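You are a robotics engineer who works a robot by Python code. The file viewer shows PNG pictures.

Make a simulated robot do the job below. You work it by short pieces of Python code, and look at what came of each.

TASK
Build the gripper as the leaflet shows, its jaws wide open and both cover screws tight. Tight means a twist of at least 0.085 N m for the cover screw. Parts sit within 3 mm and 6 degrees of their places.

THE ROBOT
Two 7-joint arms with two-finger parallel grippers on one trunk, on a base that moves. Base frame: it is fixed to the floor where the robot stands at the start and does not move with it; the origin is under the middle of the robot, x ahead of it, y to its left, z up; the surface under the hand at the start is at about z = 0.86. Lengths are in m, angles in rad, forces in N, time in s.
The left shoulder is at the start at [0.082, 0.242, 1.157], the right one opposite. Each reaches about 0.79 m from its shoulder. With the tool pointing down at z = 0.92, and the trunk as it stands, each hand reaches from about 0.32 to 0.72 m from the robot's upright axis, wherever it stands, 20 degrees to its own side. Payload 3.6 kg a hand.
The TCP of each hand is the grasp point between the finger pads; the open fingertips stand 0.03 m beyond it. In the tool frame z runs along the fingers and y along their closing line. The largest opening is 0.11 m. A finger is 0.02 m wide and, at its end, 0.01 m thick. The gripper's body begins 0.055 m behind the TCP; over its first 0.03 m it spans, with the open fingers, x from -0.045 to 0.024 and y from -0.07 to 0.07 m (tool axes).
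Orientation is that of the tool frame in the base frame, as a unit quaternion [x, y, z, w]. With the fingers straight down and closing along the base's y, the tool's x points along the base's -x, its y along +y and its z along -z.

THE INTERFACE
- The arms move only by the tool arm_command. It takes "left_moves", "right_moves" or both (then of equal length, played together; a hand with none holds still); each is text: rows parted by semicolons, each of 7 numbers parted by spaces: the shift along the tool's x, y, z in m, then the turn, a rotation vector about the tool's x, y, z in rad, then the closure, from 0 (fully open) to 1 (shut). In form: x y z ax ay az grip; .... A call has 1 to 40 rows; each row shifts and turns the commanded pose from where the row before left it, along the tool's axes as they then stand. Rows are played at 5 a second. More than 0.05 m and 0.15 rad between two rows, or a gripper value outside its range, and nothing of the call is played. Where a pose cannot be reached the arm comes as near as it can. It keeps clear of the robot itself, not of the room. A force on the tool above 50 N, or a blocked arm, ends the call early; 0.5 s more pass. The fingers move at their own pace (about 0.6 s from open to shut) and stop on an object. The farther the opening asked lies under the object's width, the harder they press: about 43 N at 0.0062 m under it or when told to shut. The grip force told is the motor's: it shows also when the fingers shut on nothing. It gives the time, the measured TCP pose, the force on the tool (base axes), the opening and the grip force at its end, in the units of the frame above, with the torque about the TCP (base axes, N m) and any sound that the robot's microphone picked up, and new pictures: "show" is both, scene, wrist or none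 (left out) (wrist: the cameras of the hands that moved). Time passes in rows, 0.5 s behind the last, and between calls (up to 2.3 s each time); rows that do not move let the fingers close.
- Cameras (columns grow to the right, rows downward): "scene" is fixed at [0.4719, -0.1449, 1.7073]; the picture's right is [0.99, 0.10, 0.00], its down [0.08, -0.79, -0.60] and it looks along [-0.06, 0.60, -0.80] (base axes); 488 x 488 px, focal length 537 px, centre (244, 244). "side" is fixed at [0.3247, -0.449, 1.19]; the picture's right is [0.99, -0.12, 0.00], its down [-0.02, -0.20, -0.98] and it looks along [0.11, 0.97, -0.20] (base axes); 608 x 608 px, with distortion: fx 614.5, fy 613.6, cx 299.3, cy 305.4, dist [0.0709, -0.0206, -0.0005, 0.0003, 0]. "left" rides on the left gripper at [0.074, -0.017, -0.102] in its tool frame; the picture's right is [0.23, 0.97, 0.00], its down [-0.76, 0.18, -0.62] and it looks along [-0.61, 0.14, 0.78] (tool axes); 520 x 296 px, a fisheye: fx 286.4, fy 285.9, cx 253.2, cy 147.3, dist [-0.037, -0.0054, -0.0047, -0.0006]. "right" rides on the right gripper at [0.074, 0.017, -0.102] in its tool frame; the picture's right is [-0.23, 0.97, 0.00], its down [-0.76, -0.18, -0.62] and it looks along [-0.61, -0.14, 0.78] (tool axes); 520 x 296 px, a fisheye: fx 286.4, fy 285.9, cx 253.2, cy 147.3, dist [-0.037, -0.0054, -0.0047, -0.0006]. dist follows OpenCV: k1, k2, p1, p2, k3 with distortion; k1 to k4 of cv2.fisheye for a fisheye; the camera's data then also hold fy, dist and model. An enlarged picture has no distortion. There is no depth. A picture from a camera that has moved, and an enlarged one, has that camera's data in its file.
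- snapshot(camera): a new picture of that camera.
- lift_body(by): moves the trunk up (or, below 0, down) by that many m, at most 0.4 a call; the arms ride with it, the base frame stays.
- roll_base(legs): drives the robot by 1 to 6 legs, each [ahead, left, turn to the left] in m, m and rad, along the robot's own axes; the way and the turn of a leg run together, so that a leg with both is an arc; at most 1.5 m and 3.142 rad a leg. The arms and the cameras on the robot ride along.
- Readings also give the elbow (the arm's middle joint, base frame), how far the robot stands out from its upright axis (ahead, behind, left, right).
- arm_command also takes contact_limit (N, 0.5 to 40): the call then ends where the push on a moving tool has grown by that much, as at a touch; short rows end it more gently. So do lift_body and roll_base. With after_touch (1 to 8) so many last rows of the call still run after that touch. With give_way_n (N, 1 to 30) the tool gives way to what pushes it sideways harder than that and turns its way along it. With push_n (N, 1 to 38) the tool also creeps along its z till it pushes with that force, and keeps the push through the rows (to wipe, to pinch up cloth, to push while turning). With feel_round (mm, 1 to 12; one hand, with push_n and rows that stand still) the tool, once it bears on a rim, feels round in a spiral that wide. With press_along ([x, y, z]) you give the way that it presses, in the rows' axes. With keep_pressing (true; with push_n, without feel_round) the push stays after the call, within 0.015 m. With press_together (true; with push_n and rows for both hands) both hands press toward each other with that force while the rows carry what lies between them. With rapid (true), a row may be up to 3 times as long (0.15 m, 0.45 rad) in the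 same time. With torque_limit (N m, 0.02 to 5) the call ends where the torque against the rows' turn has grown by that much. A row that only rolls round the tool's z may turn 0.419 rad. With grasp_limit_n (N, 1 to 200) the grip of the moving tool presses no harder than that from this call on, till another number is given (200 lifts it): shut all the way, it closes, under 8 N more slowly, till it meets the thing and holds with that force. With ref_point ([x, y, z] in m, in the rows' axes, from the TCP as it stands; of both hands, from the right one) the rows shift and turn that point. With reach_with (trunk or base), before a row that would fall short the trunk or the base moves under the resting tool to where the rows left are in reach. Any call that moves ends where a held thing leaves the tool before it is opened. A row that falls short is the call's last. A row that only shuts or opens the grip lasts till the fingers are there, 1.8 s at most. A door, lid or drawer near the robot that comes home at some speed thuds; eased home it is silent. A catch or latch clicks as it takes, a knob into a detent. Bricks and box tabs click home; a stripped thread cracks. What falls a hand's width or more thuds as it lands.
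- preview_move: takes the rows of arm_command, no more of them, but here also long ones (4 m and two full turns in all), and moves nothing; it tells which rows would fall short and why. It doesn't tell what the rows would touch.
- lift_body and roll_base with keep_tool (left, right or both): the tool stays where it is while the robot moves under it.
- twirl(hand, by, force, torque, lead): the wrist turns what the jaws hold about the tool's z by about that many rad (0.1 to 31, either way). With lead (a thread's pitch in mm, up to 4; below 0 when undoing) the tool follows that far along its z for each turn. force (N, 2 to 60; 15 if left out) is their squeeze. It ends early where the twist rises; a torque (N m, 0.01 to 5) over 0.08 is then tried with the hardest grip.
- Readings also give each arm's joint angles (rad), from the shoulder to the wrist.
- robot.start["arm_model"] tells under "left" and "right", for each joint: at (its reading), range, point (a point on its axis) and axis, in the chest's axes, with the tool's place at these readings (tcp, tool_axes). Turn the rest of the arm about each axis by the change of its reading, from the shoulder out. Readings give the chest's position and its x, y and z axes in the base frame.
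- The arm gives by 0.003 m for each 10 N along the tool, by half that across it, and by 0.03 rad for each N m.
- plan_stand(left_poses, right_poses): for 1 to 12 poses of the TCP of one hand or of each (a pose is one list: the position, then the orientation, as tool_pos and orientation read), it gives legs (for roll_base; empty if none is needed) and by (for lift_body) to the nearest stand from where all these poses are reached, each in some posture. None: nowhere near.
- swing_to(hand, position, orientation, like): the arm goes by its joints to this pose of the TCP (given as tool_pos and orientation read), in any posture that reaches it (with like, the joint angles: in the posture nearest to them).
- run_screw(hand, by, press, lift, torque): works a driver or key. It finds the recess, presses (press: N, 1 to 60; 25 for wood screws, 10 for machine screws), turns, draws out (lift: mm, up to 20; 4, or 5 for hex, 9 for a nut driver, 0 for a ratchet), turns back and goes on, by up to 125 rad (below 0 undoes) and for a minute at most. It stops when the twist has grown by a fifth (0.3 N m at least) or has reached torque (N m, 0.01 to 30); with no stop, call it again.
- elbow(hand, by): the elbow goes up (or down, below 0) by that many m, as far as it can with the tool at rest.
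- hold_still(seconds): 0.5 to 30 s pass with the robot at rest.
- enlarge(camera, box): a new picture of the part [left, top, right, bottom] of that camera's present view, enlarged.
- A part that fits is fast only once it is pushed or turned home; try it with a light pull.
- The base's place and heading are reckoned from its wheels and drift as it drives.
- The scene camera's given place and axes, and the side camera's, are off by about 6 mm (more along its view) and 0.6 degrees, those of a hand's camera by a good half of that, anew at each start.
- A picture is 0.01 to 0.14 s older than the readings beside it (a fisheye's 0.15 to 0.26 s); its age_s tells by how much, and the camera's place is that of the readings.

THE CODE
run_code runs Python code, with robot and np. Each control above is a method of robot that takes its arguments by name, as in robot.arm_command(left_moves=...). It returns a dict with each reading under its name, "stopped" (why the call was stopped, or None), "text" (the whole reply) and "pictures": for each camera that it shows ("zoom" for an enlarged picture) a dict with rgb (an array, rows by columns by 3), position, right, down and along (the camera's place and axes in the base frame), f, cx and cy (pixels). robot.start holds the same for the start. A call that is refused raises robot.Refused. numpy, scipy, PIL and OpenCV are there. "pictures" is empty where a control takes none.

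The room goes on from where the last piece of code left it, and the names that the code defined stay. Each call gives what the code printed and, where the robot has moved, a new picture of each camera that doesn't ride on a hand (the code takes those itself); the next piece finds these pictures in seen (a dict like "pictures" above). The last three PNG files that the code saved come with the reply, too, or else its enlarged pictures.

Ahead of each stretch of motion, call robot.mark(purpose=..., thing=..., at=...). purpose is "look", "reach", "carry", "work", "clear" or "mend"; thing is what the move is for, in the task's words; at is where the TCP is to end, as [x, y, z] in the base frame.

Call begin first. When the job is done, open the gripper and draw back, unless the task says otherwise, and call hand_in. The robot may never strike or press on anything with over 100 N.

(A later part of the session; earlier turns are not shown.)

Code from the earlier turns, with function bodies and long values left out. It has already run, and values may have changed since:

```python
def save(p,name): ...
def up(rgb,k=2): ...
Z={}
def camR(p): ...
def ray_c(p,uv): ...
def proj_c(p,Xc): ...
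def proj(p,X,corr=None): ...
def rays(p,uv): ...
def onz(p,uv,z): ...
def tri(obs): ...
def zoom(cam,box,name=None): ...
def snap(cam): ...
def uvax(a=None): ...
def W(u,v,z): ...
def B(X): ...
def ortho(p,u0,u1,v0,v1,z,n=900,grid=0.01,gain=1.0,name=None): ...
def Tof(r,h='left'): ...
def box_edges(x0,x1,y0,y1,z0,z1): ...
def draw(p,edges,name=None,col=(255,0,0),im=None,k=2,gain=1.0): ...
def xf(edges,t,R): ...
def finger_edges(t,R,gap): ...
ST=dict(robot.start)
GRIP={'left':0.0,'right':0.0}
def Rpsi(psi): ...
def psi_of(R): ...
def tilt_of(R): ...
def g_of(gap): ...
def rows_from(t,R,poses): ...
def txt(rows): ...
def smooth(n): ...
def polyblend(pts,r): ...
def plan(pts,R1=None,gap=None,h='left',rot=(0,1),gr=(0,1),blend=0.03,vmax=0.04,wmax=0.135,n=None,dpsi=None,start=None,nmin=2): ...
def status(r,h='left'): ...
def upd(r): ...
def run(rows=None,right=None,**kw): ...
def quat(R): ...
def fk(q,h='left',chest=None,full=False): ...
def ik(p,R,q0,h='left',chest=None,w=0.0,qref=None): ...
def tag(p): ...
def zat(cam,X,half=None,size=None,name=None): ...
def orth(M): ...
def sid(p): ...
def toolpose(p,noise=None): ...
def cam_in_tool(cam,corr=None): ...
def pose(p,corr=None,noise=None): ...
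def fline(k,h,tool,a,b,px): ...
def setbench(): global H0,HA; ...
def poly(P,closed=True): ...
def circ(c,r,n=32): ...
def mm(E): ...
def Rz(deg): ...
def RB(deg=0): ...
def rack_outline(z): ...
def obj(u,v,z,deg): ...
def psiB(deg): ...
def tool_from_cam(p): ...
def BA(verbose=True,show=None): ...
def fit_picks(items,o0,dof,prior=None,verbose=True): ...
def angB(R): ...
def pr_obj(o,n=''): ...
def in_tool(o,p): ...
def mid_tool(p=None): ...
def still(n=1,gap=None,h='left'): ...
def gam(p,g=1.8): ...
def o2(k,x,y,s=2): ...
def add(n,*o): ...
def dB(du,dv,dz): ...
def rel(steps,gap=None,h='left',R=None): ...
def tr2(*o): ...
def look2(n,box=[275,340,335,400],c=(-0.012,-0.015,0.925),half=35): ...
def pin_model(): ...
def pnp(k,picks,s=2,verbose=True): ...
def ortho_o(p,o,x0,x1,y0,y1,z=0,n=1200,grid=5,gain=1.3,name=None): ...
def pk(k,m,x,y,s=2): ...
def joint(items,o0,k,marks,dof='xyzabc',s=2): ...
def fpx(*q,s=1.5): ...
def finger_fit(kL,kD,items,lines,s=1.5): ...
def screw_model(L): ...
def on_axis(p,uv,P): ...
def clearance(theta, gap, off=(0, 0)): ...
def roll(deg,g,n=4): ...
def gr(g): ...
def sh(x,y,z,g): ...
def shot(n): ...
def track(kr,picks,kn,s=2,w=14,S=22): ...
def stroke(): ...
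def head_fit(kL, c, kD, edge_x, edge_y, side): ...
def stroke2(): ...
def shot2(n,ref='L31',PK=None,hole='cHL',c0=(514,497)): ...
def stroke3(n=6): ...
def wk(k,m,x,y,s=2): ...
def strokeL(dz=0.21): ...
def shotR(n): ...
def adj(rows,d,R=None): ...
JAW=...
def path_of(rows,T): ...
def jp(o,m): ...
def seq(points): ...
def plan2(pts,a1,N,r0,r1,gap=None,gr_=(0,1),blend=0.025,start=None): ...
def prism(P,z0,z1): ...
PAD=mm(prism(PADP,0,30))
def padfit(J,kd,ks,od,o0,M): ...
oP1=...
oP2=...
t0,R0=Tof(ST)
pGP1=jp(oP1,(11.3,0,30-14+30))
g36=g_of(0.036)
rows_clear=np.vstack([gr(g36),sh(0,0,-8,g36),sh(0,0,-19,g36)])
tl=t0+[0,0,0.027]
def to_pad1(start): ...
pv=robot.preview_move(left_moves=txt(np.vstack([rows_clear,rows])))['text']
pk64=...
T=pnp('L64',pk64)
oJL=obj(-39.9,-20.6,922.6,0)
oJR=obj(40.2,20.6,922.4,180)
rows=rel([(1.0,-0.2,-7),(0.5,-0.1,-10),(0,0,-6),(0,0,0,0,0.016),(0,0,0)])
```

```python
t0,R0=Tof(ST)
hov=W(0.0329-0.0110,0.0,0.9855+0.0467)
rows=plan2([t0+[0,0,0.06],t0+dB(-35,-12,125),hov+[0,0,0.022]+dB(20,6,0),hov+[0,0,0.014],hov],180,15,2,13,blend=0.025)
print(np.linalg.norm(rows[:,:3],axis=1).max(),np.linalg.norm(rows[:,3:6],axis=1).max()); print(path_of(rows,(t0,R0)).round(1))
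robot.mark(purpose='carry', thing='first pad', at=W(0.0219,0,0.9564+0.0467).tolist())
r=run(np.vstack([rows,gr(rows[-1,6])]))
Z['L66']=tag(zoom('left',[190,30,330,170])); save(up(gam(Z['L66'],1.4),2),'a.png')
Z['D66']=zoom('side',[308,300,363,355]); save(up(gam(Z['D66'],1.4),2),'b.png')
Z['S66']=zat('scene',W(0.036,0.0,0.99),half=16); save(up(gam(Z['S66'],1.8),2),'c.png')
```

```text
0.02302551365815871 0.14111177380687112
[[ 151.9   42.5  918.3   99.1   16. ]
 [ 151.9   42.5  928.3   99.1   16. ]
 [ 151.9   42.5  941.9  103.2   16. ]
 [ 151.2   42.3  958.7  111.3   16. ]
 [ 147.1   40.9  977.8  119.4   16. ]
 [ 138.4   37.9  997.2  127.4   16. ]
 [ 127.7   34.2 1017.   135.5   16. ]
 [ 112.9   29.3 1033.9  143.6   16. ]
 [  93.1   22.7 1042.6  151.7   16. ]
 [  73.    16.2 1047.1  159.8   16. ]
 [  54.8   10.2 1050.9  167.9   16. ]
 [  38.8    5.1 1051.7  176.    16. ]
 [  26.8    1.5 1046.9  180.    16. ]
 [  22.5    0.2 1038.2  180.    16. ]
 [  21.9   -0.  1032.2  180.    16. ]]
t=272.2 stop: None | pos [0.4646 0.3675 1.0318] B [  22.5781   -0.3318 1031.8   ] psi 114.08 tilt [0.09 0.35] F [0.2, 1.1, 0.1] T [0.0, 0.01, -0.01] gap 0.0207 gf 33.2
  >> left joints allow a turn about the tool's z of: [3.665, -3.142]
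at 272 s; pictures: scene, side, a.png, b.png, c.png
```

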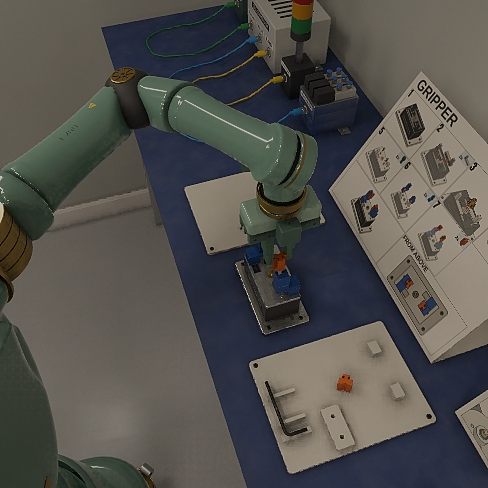

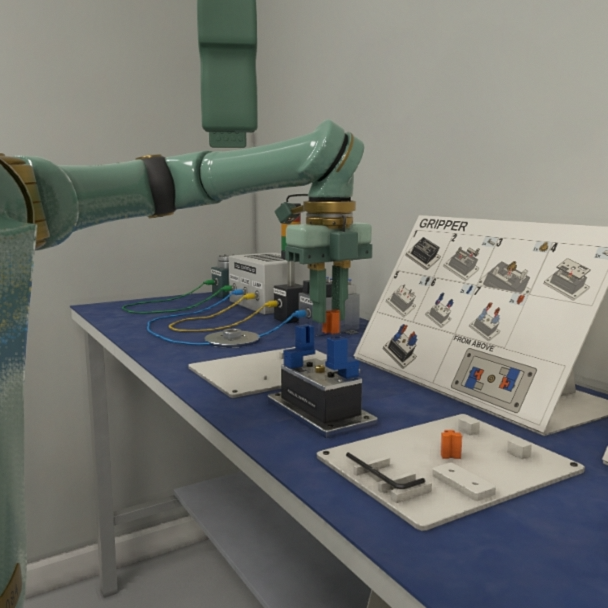

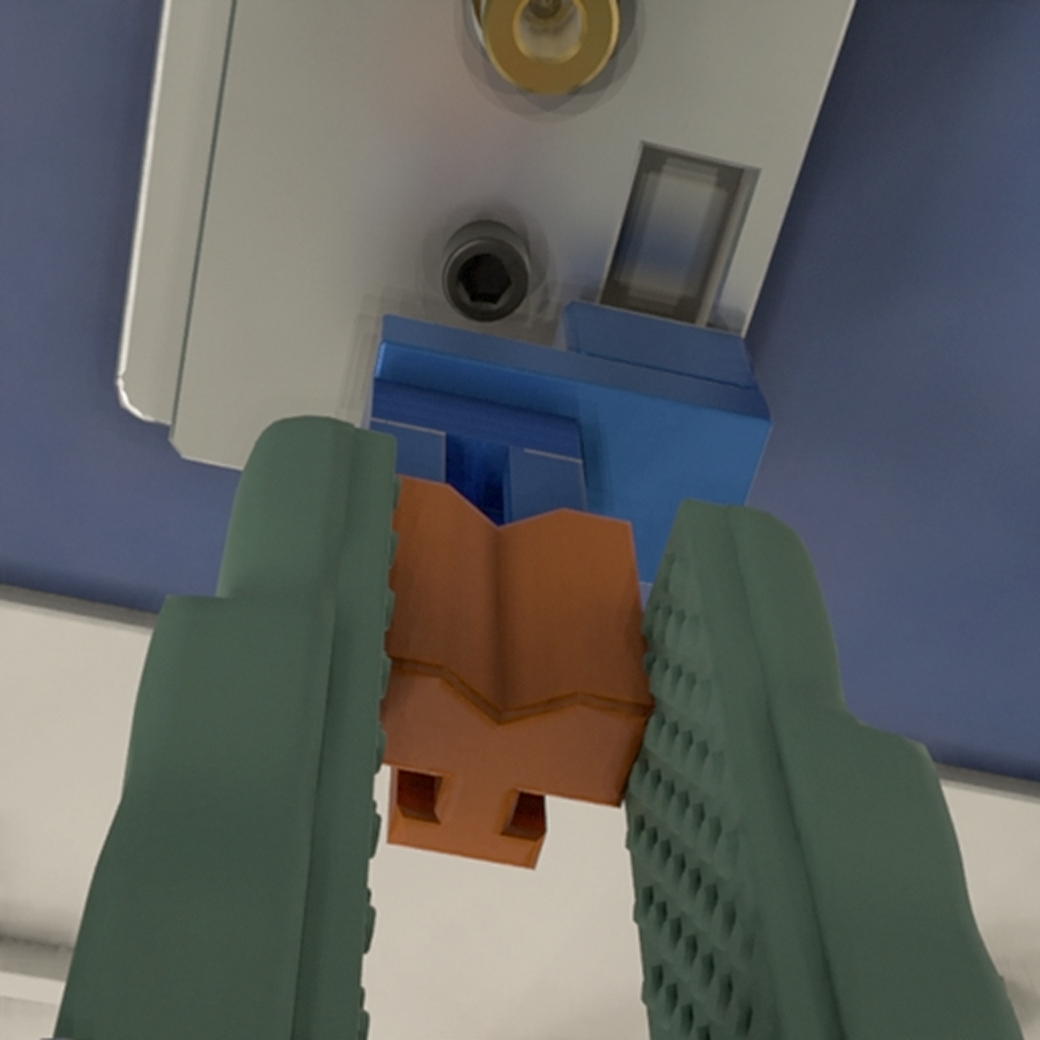

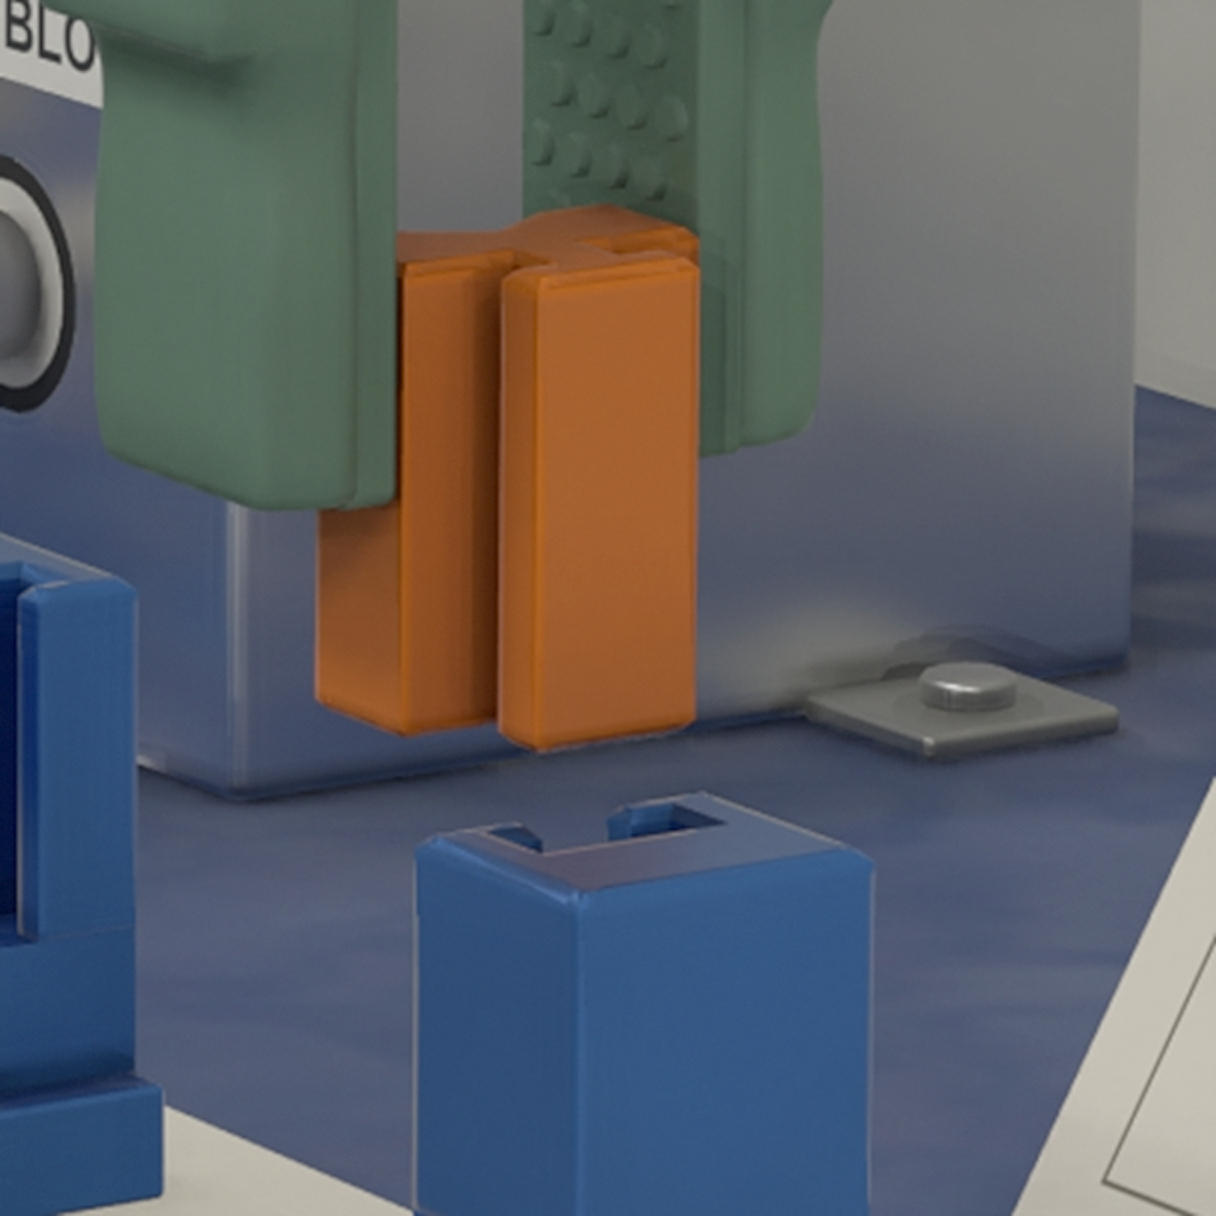

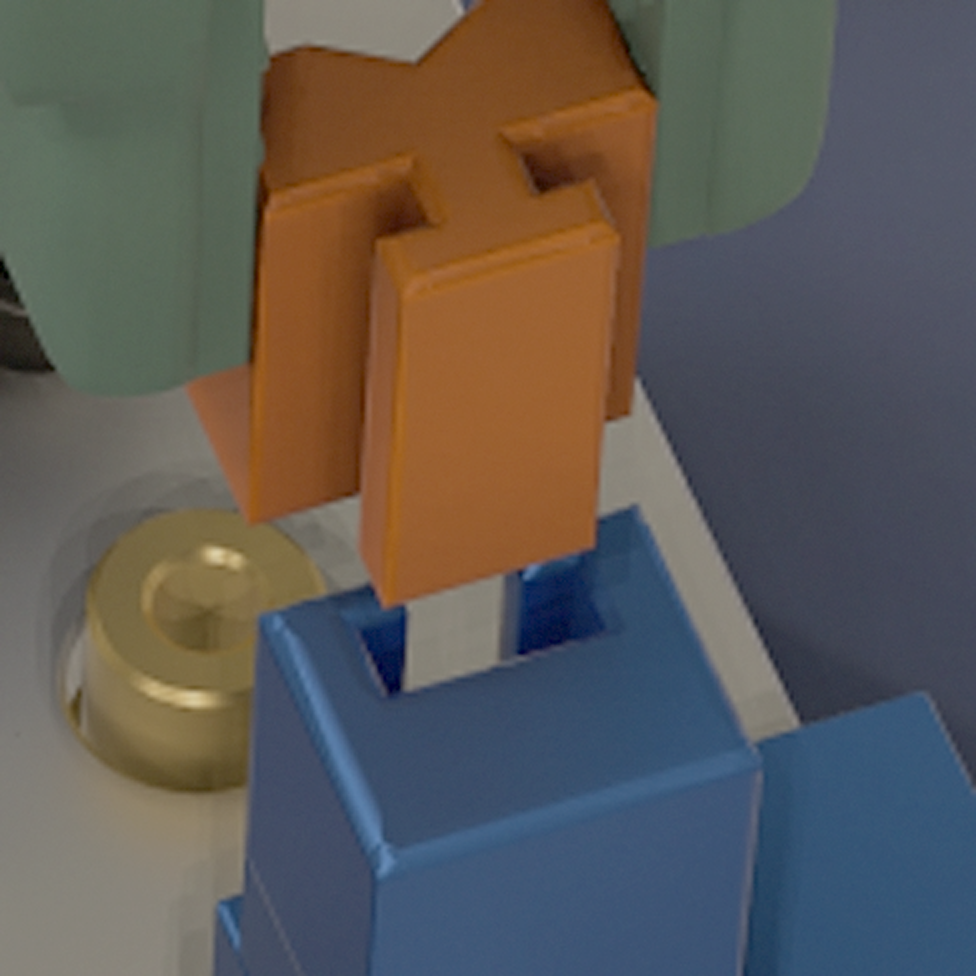

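```python
itp=[pk('D66',(-7.4,6,0.8),538,749),pk('D66',(-7.4,-6,0.8),696,723),pk('D66',(0,10.9,0.8),403,733),pk('D66',(9.5,10.9,0.8),316,698),pk('D66',(-3.4,6,0.8),498,734),pk('D66',(-7.4,6,29),539,285),pk('D66',(-7.4,-6,29),699,268),pk('D66',(-3.4,6,29),502,280),
     pk('S66',(-7.4,6,0.8),385,608),pk('S66',(-7.4,-6,0.8),596,546),pk('S66',(-3.4,6,0.8),360,554),pk('S66',(0,10.9,0.8),250,525),pk('S66',(0,-10.9,0.8),630,414),pk('S66',(-7.4,6,29),402,300),pk('S66',(-7.4,-6,29),620,235),pk('S66',(0,-10.9,29),657,100),pk('S66',(0,10.9,29),266,214)]
op=fit_picks(itp,obj(33,0,985,180),'xyzabc'); pr_obj(op,'pad')
itj=[pk('D66',(7,31.4,56.7),416,854),pk('D66',(-10.7,31.4,56.7),580,905),pk('D66',(-10.7,9.8,56.7),875,865),pk('S66',(7,31.4,56.7),259,619),pk('S66',(-10.7,31.4,56.7),379,875),pk('S66',(-10.7,9.8,56.7),763,766),pk('S66',(7,9.8,56.7),640,510),
     pk('S66',(10.7,31.4,23.6),217,904),pk('S66',(10.7,-10.7,23.6),925,691)]
oj=fit_picks(itj,oJR,'xyzabc'); pr_obj(oj,'jaw')
tgt=(jp(oj,(7.4,20.6,57.7)),oj[1]); pr_obj(tgt,'pad target at the mouth')
print('shift',(B(tgt[0])-B(op[0]))*1e3)
SLOT=mm(poly([(7,17.2,56.6),(4.4,17.2,56.6),(4.4,14.2,56.6),(-0.4,14.2,56.6),(-0.4,27,56.6),(4.4,27,56.6),(4.4,24,56.6),(7,24,56.6),(7,31.4,56.6),(-10.7,31.4,56.6),(-10.7,9.8,56.6),(7,9.8,56.6)]))
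PADP=[(0,10.9),(9.5,10.9),(9.5,5),(6.4,0),(9.5,-5),(9.5,-10.9),(0,-10.9),(0,-3),(-3.4,-3),(-3.4,-6),(-7.4,-6),(-7.4,6),(-3.4,6),(-3.4,3),(0,3)]
PAD=mm(prism(PADP,0.8,29))
save(draw(Z['D66'],xf(PAD,*op)+xf(SLOT,*oj),gain=1.4,col=(0,255,255)),'a.png'); save(draw(Z['S66'],xf(PAD,*op)+xf(SLOT,*oj),gain=1.8,col=(0,255,255)),'b.png')
```

```text
res [-1.3 -2.9 -0.4 -2.6 -0.6 -1.7  0.2  0.5  0.3 -1.9 -0.9  4.8 -0.5  2.1 -1.   1.6  0.9  0.5  0.3  0.4 -0.3 -1.5  0.3  1.2  0.1  0.5  2.1 -1.1  0.7 -0.2 -0.6
  0.7  0.2  0.6]
pad B [ 32.84  -0.59 985.92] ang 180.55 tilt [-0.23 -0.12]
res [ 0.8 -2.4  0.2  3.6 -2.5 -0.5  1.8 -0.5  1.2  1.4 -1.7 -0.3 -1.5 -1.   1.3 -0.4 -0.6  1.6]
jaw B [ 40.47  20.69 922.56] ang 180.33 tilt [ 0.24 -0.14]
pad target at the mouth B [ 33.43  -0.1  980.23] ang 180.33 tilt [ 0.24 -0.14]
shift [ 0.5896  0.4884 -5.6817]
at 272 s; pictures: a.png, b.png
```

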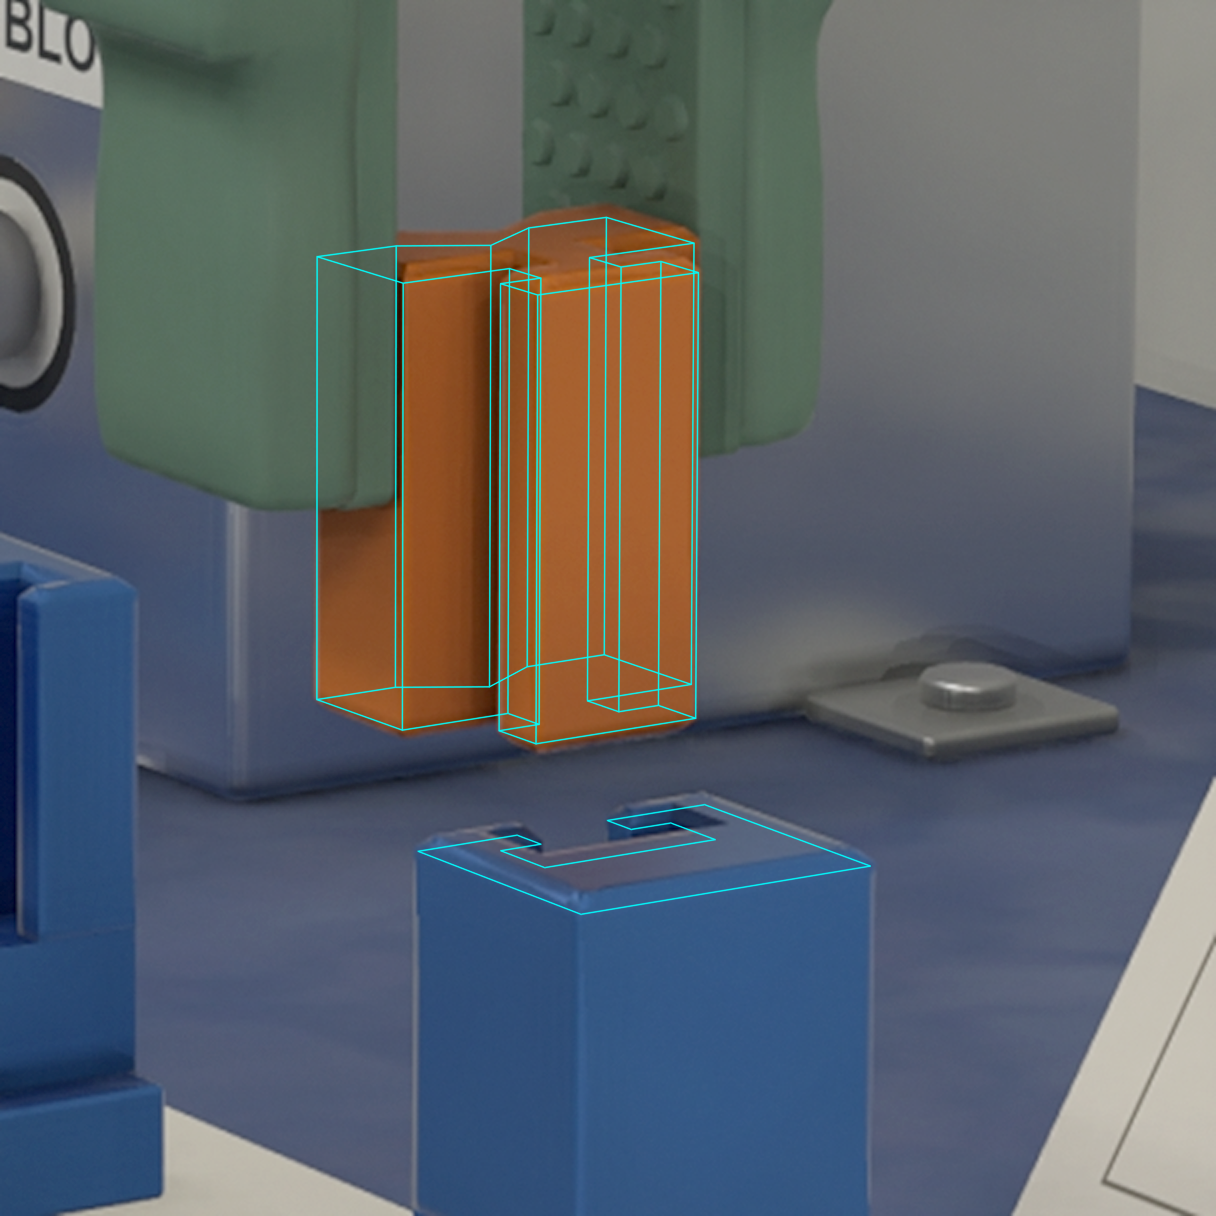

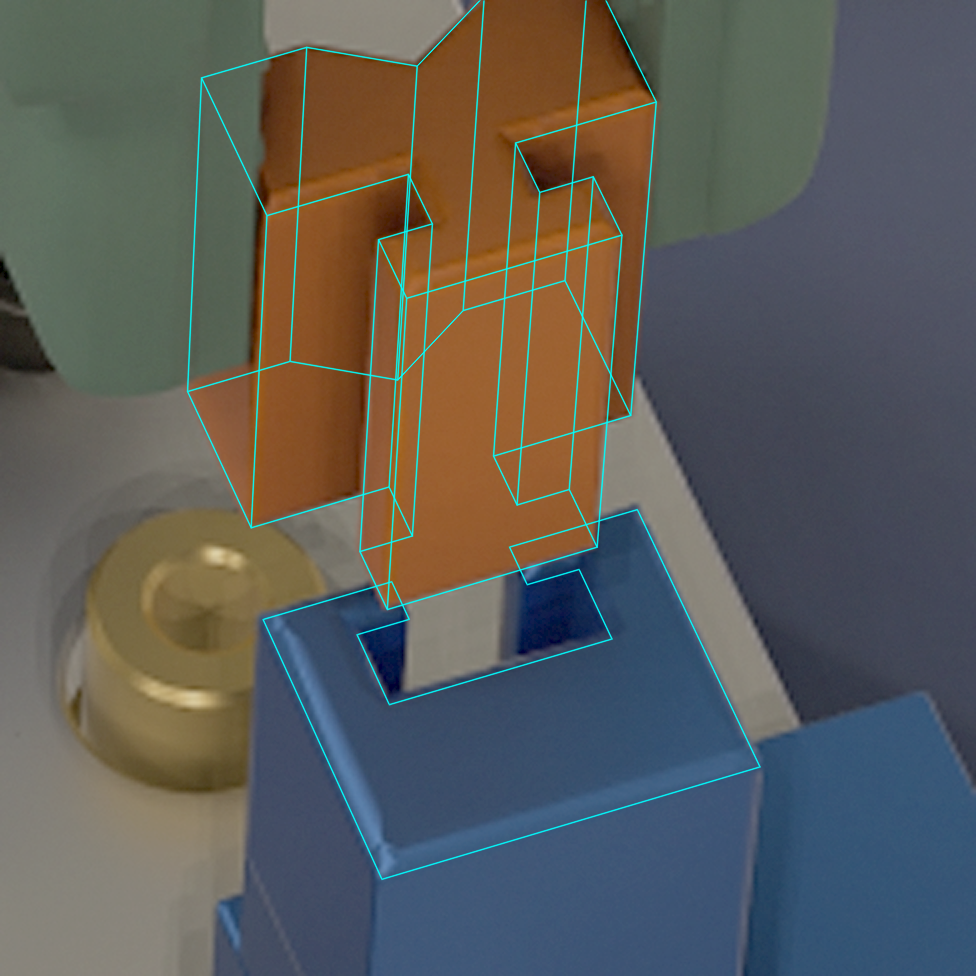

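```python
rows=rel([(0.55,0.5,-2)]+[(0,0,-2)]*3+[(0,0,-4)]*4+[(0,0,-2.5)]*3)
r=run(rows,contact_limit=7)
Z['D67']=zoom('side',[308,315,363,370]); save(draw(Z['D67'],xf(PAD,jp(oj,(7.4,20.6,34)),oj[1]),gain=1.4,col=(0,255,255)),'a.png')
Z['S67']=zat('scene',W(0.036,0.0,0.975),half=16); save(up(gam(Z['S67'],1.8),2),'b.png')
```

```text
t=274.7 stop: None | pos [0.4647 0.3673 1.0024] B [  22.8016   -0.323  1002.4   ] psi 113.99 tilt [0.38 0.16] F [0.8, -0.8, 2.6] T [0.0, -0.03, 0.02] gap 0.0207 gf 33.6
  >> left joints allow a turn about the tool's z of: [3.665, -2.967]
at 275 s; pictures: scene, side, a.png, b.png
```

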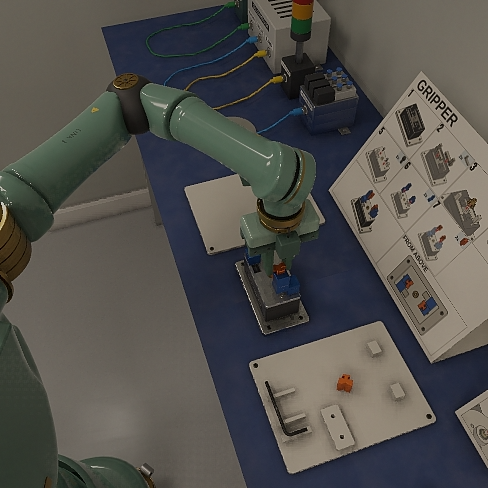

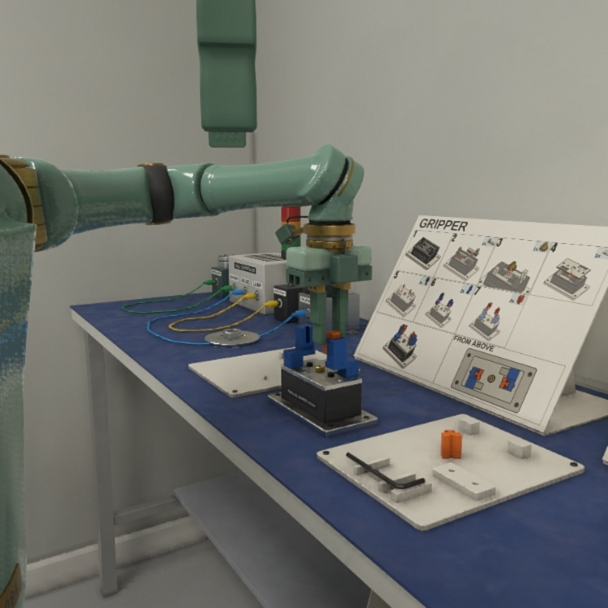

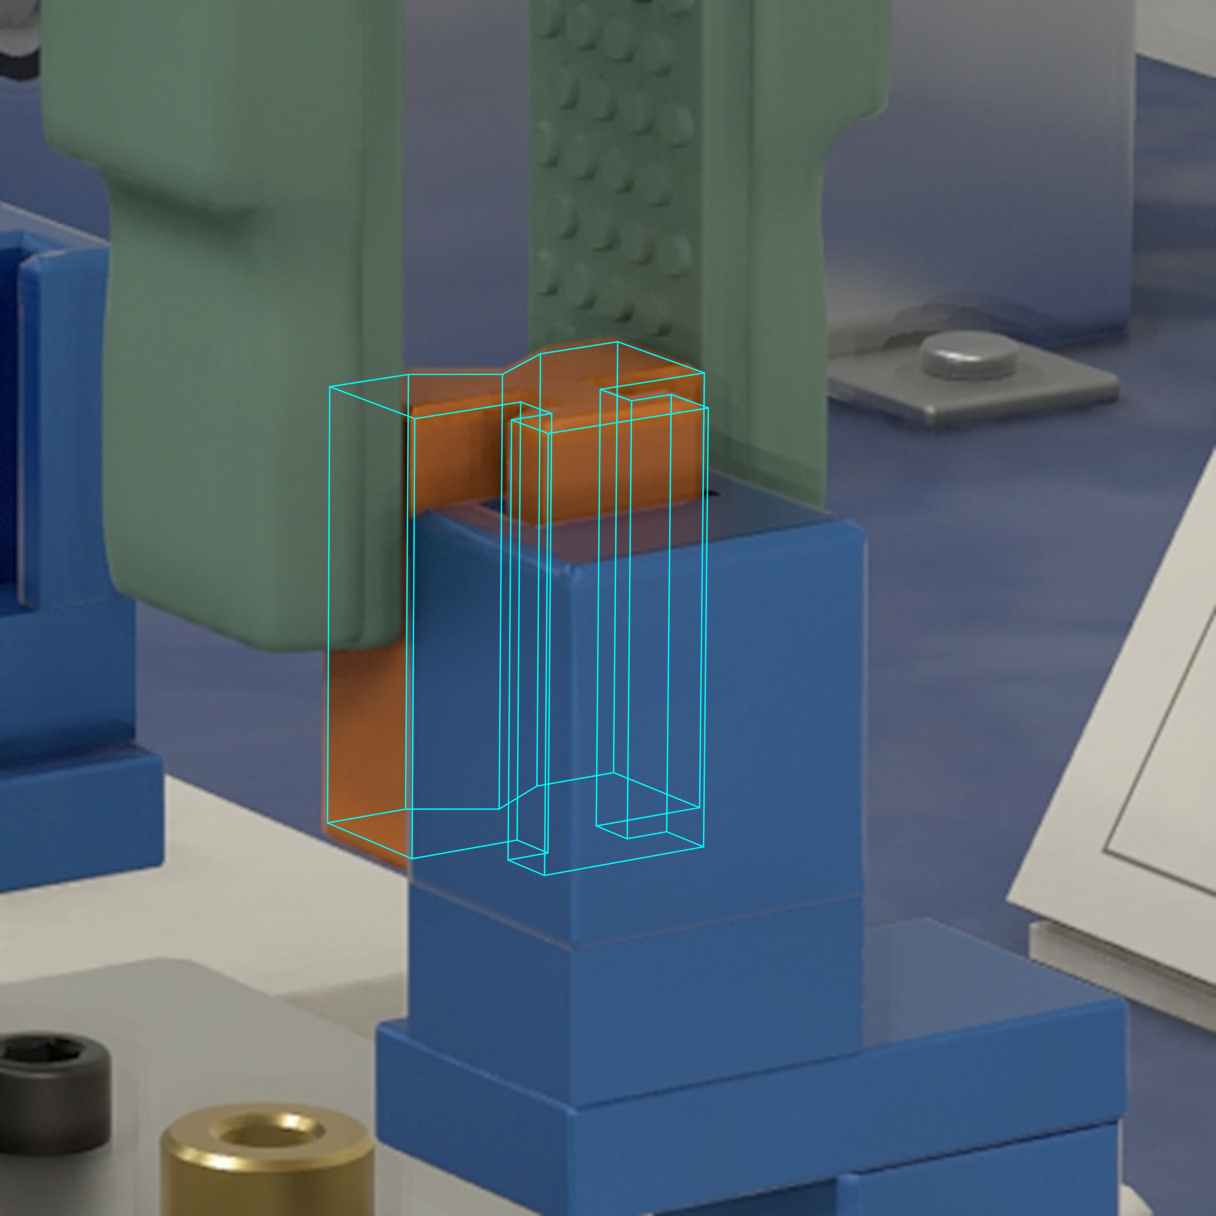

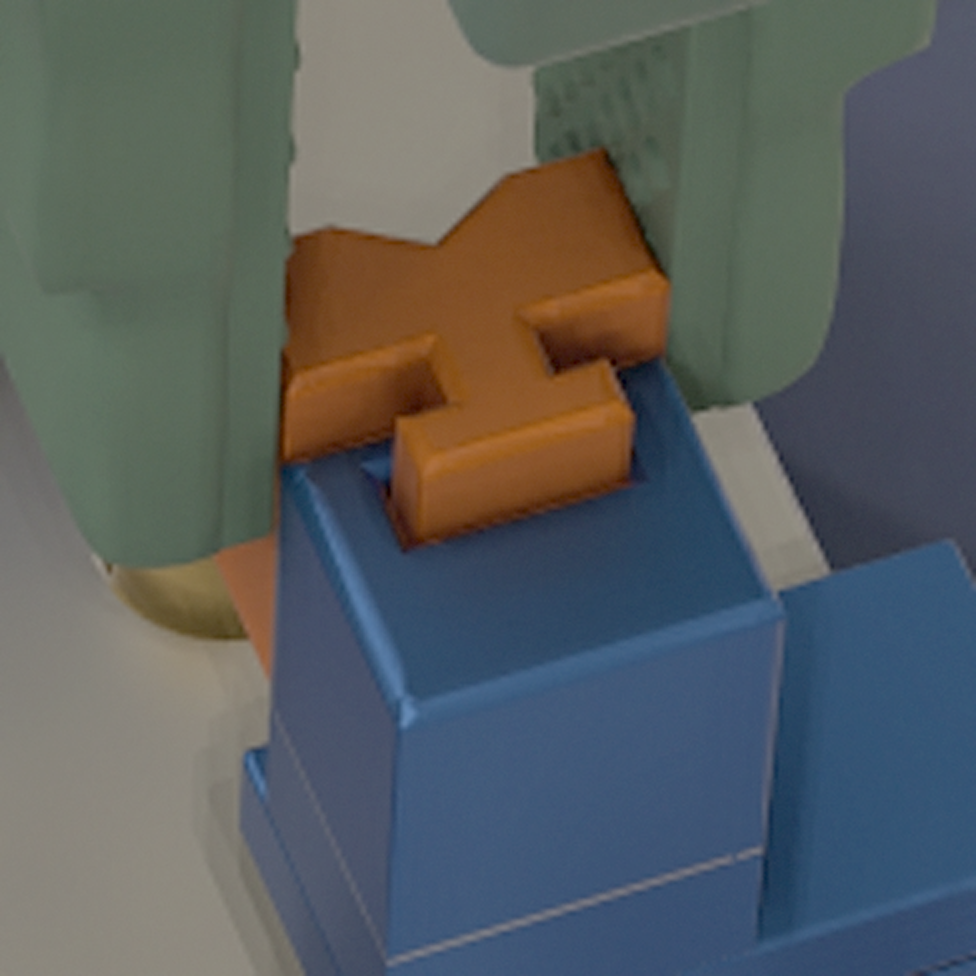

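```python
itj2=[pk('D67',(7,31.4,56.7),408,523),pk('D67',(-10.7,31.4,56.7),572,578),pk('D67',(-10.7,9.8,56.7),867,535),pk('S67',(7,31.4,56.7),281,466),pk('S67',(-10.7,31.4,56.7),401,724),pk('S67',(-10.7,9.8,56.7),784,612),pk('S67',(7,9.8,56.7),662,358),pk('S67',(10.7,31.4,23.6),243,753),pk('S67',(10.7,-10.7,23.6),951,540)]
oj2=fit_picks(itj2,oJR,'xyzabc'); pr_obj(oj2,'jaw')
robot.mark(purpose='work', thing='first pad', at=Tof(ST)[0].tolist())
r=run(np.vstack([rel([(0.4,0.1,0)]*2),still(4)]),push_n=12); print(r.get('left_mean force'))
Z['D68']=zoom('side',[308,315,363,370]); save(draw(Z['D68'],xf(PAD,jp(oj,(7.4,20.6,34)),oj[1]),gain=1.4,col=(0,255,255)),'a.png')
```

```text
res [ 1.5 -1.1  0.5  2.5 -1.9 -0.8  1.6 -0.2  0.6  0.5 -1.6  0.2 -1.5 -1.2  1.  -0.5 -0.6  1.3]
jaw B [ 40.51  20.51 922.55] ang 180.20 tilt [ 0.02 -0.39]
t=276.1 stop: None | pos [0.4647 0.3669 1.0023] B [  23.1661   -0.4877 1002.3   ] psi 113.99 tilt [0.54 0.2 ] F [-1.7, 2.3, 10.3] T [-0.05, -0.01, 0.02] gap 0.0207 gf 33.8
  >> left joints allow a turn about the tool's z of: [3.665, -2.967]
[-2.46, 1.21, 11.72]
at 276 s; pictures: scene, side, a.png
```

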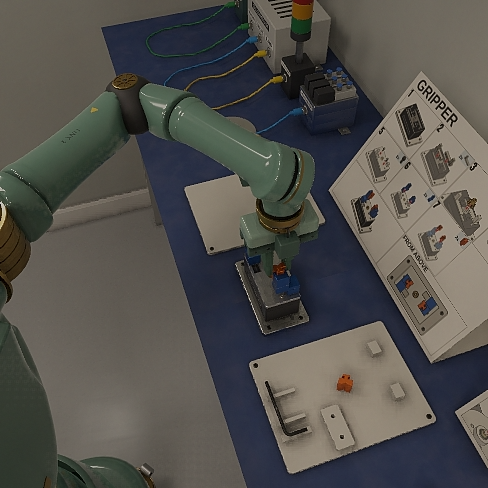

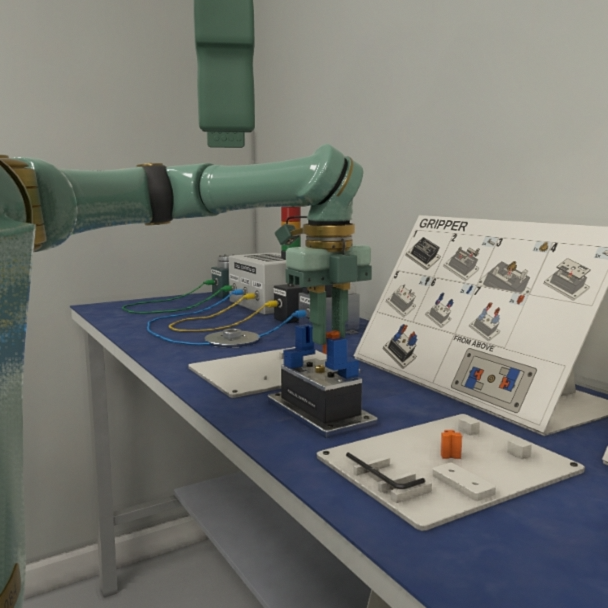

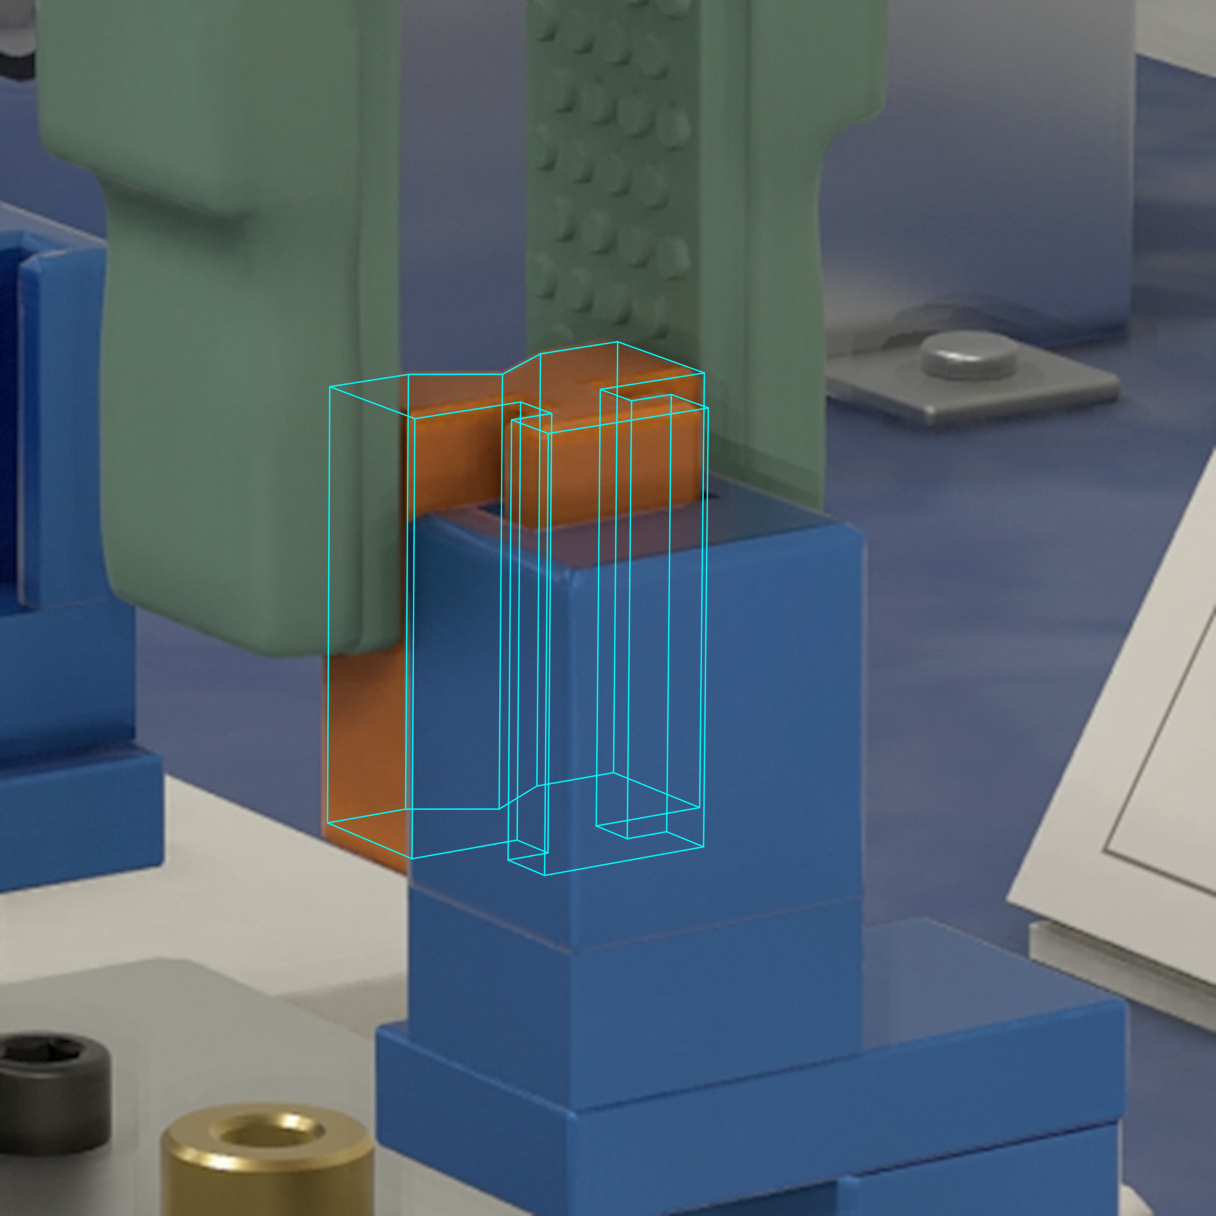

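```python
t0,R0=Tof(ST)
pGP2=jp(oP2,(11.3,0,30-14+30)); print(B(pGP2)*1e3)
rows_clear=np.vstack([gr(g36),sh(0,0,-9,g36),sh(0,0,-19,g36)])
robot.mark(purpose='clear', thing='first pad', at=(t0+[0,0,0.026]).tolist())
r=run(rows_clear)
robot.mark(purpose='reach', thing='second pad', at=pGP2.tolist())
t1,R1=Tof(ST)
rows=plan2([t1+dB(14,2,10),t1+dB(70,14,8),pGP2+dB(-25,-5,85),pGP2+[0,0,0.055],pGP2+[0,0,0.027]],149.8,12,1,10,blend=0.03)
print(np.linalg.norm(rows[:,:3],axis=1).max()); print(path_of(rows,(t1,R1)).round(1))
r=run(np.vstack([rows,gr(rows[-1,6])]))
Z['L69']=tag(zoom('left',[170,0,370,170])); save(up(gam(Z['L69'],1.4),2),'a.png')
Z['D69']=zoom('side',[415,388,495,468]); save(draw(Z['D69'],finger_edges(*Tof(ST),0.036)+xf(PAD,*oP2),k=1.5,gain=1.4),'b.png')
Z['JJd2']=zoom('side',[275,315,370,410]); save(up(gam(Z['JJd2'],1.4),2),'c.png')
```

```text
[220.2512  43.5142 910.366 ]
t=277.4 stop: None | pos [0.4644 0.3671 1.0248] B [  22.8603   -0.6787 1024.8   ] psi 113.99 tilt [0.54 0.2 ] F [0.6, 0.1, -0.8] T [-0.04, -0.01, 0.02] gap 0.0356 gf 0.0
  >> left joints allow a turn about the tool's z of: [3.665, -2.967]
0.029342179922519796
[[  30.1    0.5 1028.8  179.7   36. ]
 [  43.8    3.  1032.7  177.8   36. ]
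 [  63.4    7.  1033.8  174.1   36. ]
 [  87.2   12.2 1031.5  170.3   36. ]
 [ 113.4   18.4 1025.1  166.6   36. ]
 [ 140.3   25.  1015.5  162.9   36. ]
 [ 167.1   31.6 1005.6  159.1   36. ]
 [ 191.6   37.5  994.1  155.4   36. ]
 [ 209.5   41.4  978.1  151.7   36. ]
 [ 217.7   43.   960.   149.8   36. ]
 [ 219.9   43.5  945.7  149.8   36. ]
 [ 220.3   43.5  937.4  149.8   36. ]]
t=280.2 stop: None | pos [0.5864 0.207  0.9363] B [218.9926  44.5777 936.3   ] psi 84.41 tilt [-0.33 -0.15] F [-0.8, 0.1, -0.8] T [0.01, -0.01, 0.0] gap 0.0356 gf 0.1
  >> left joints allow a turn about the tool's z of: [3.142, -3.665]
at 280 s; pictures: scene, side, a.png, b.png, c.png
```

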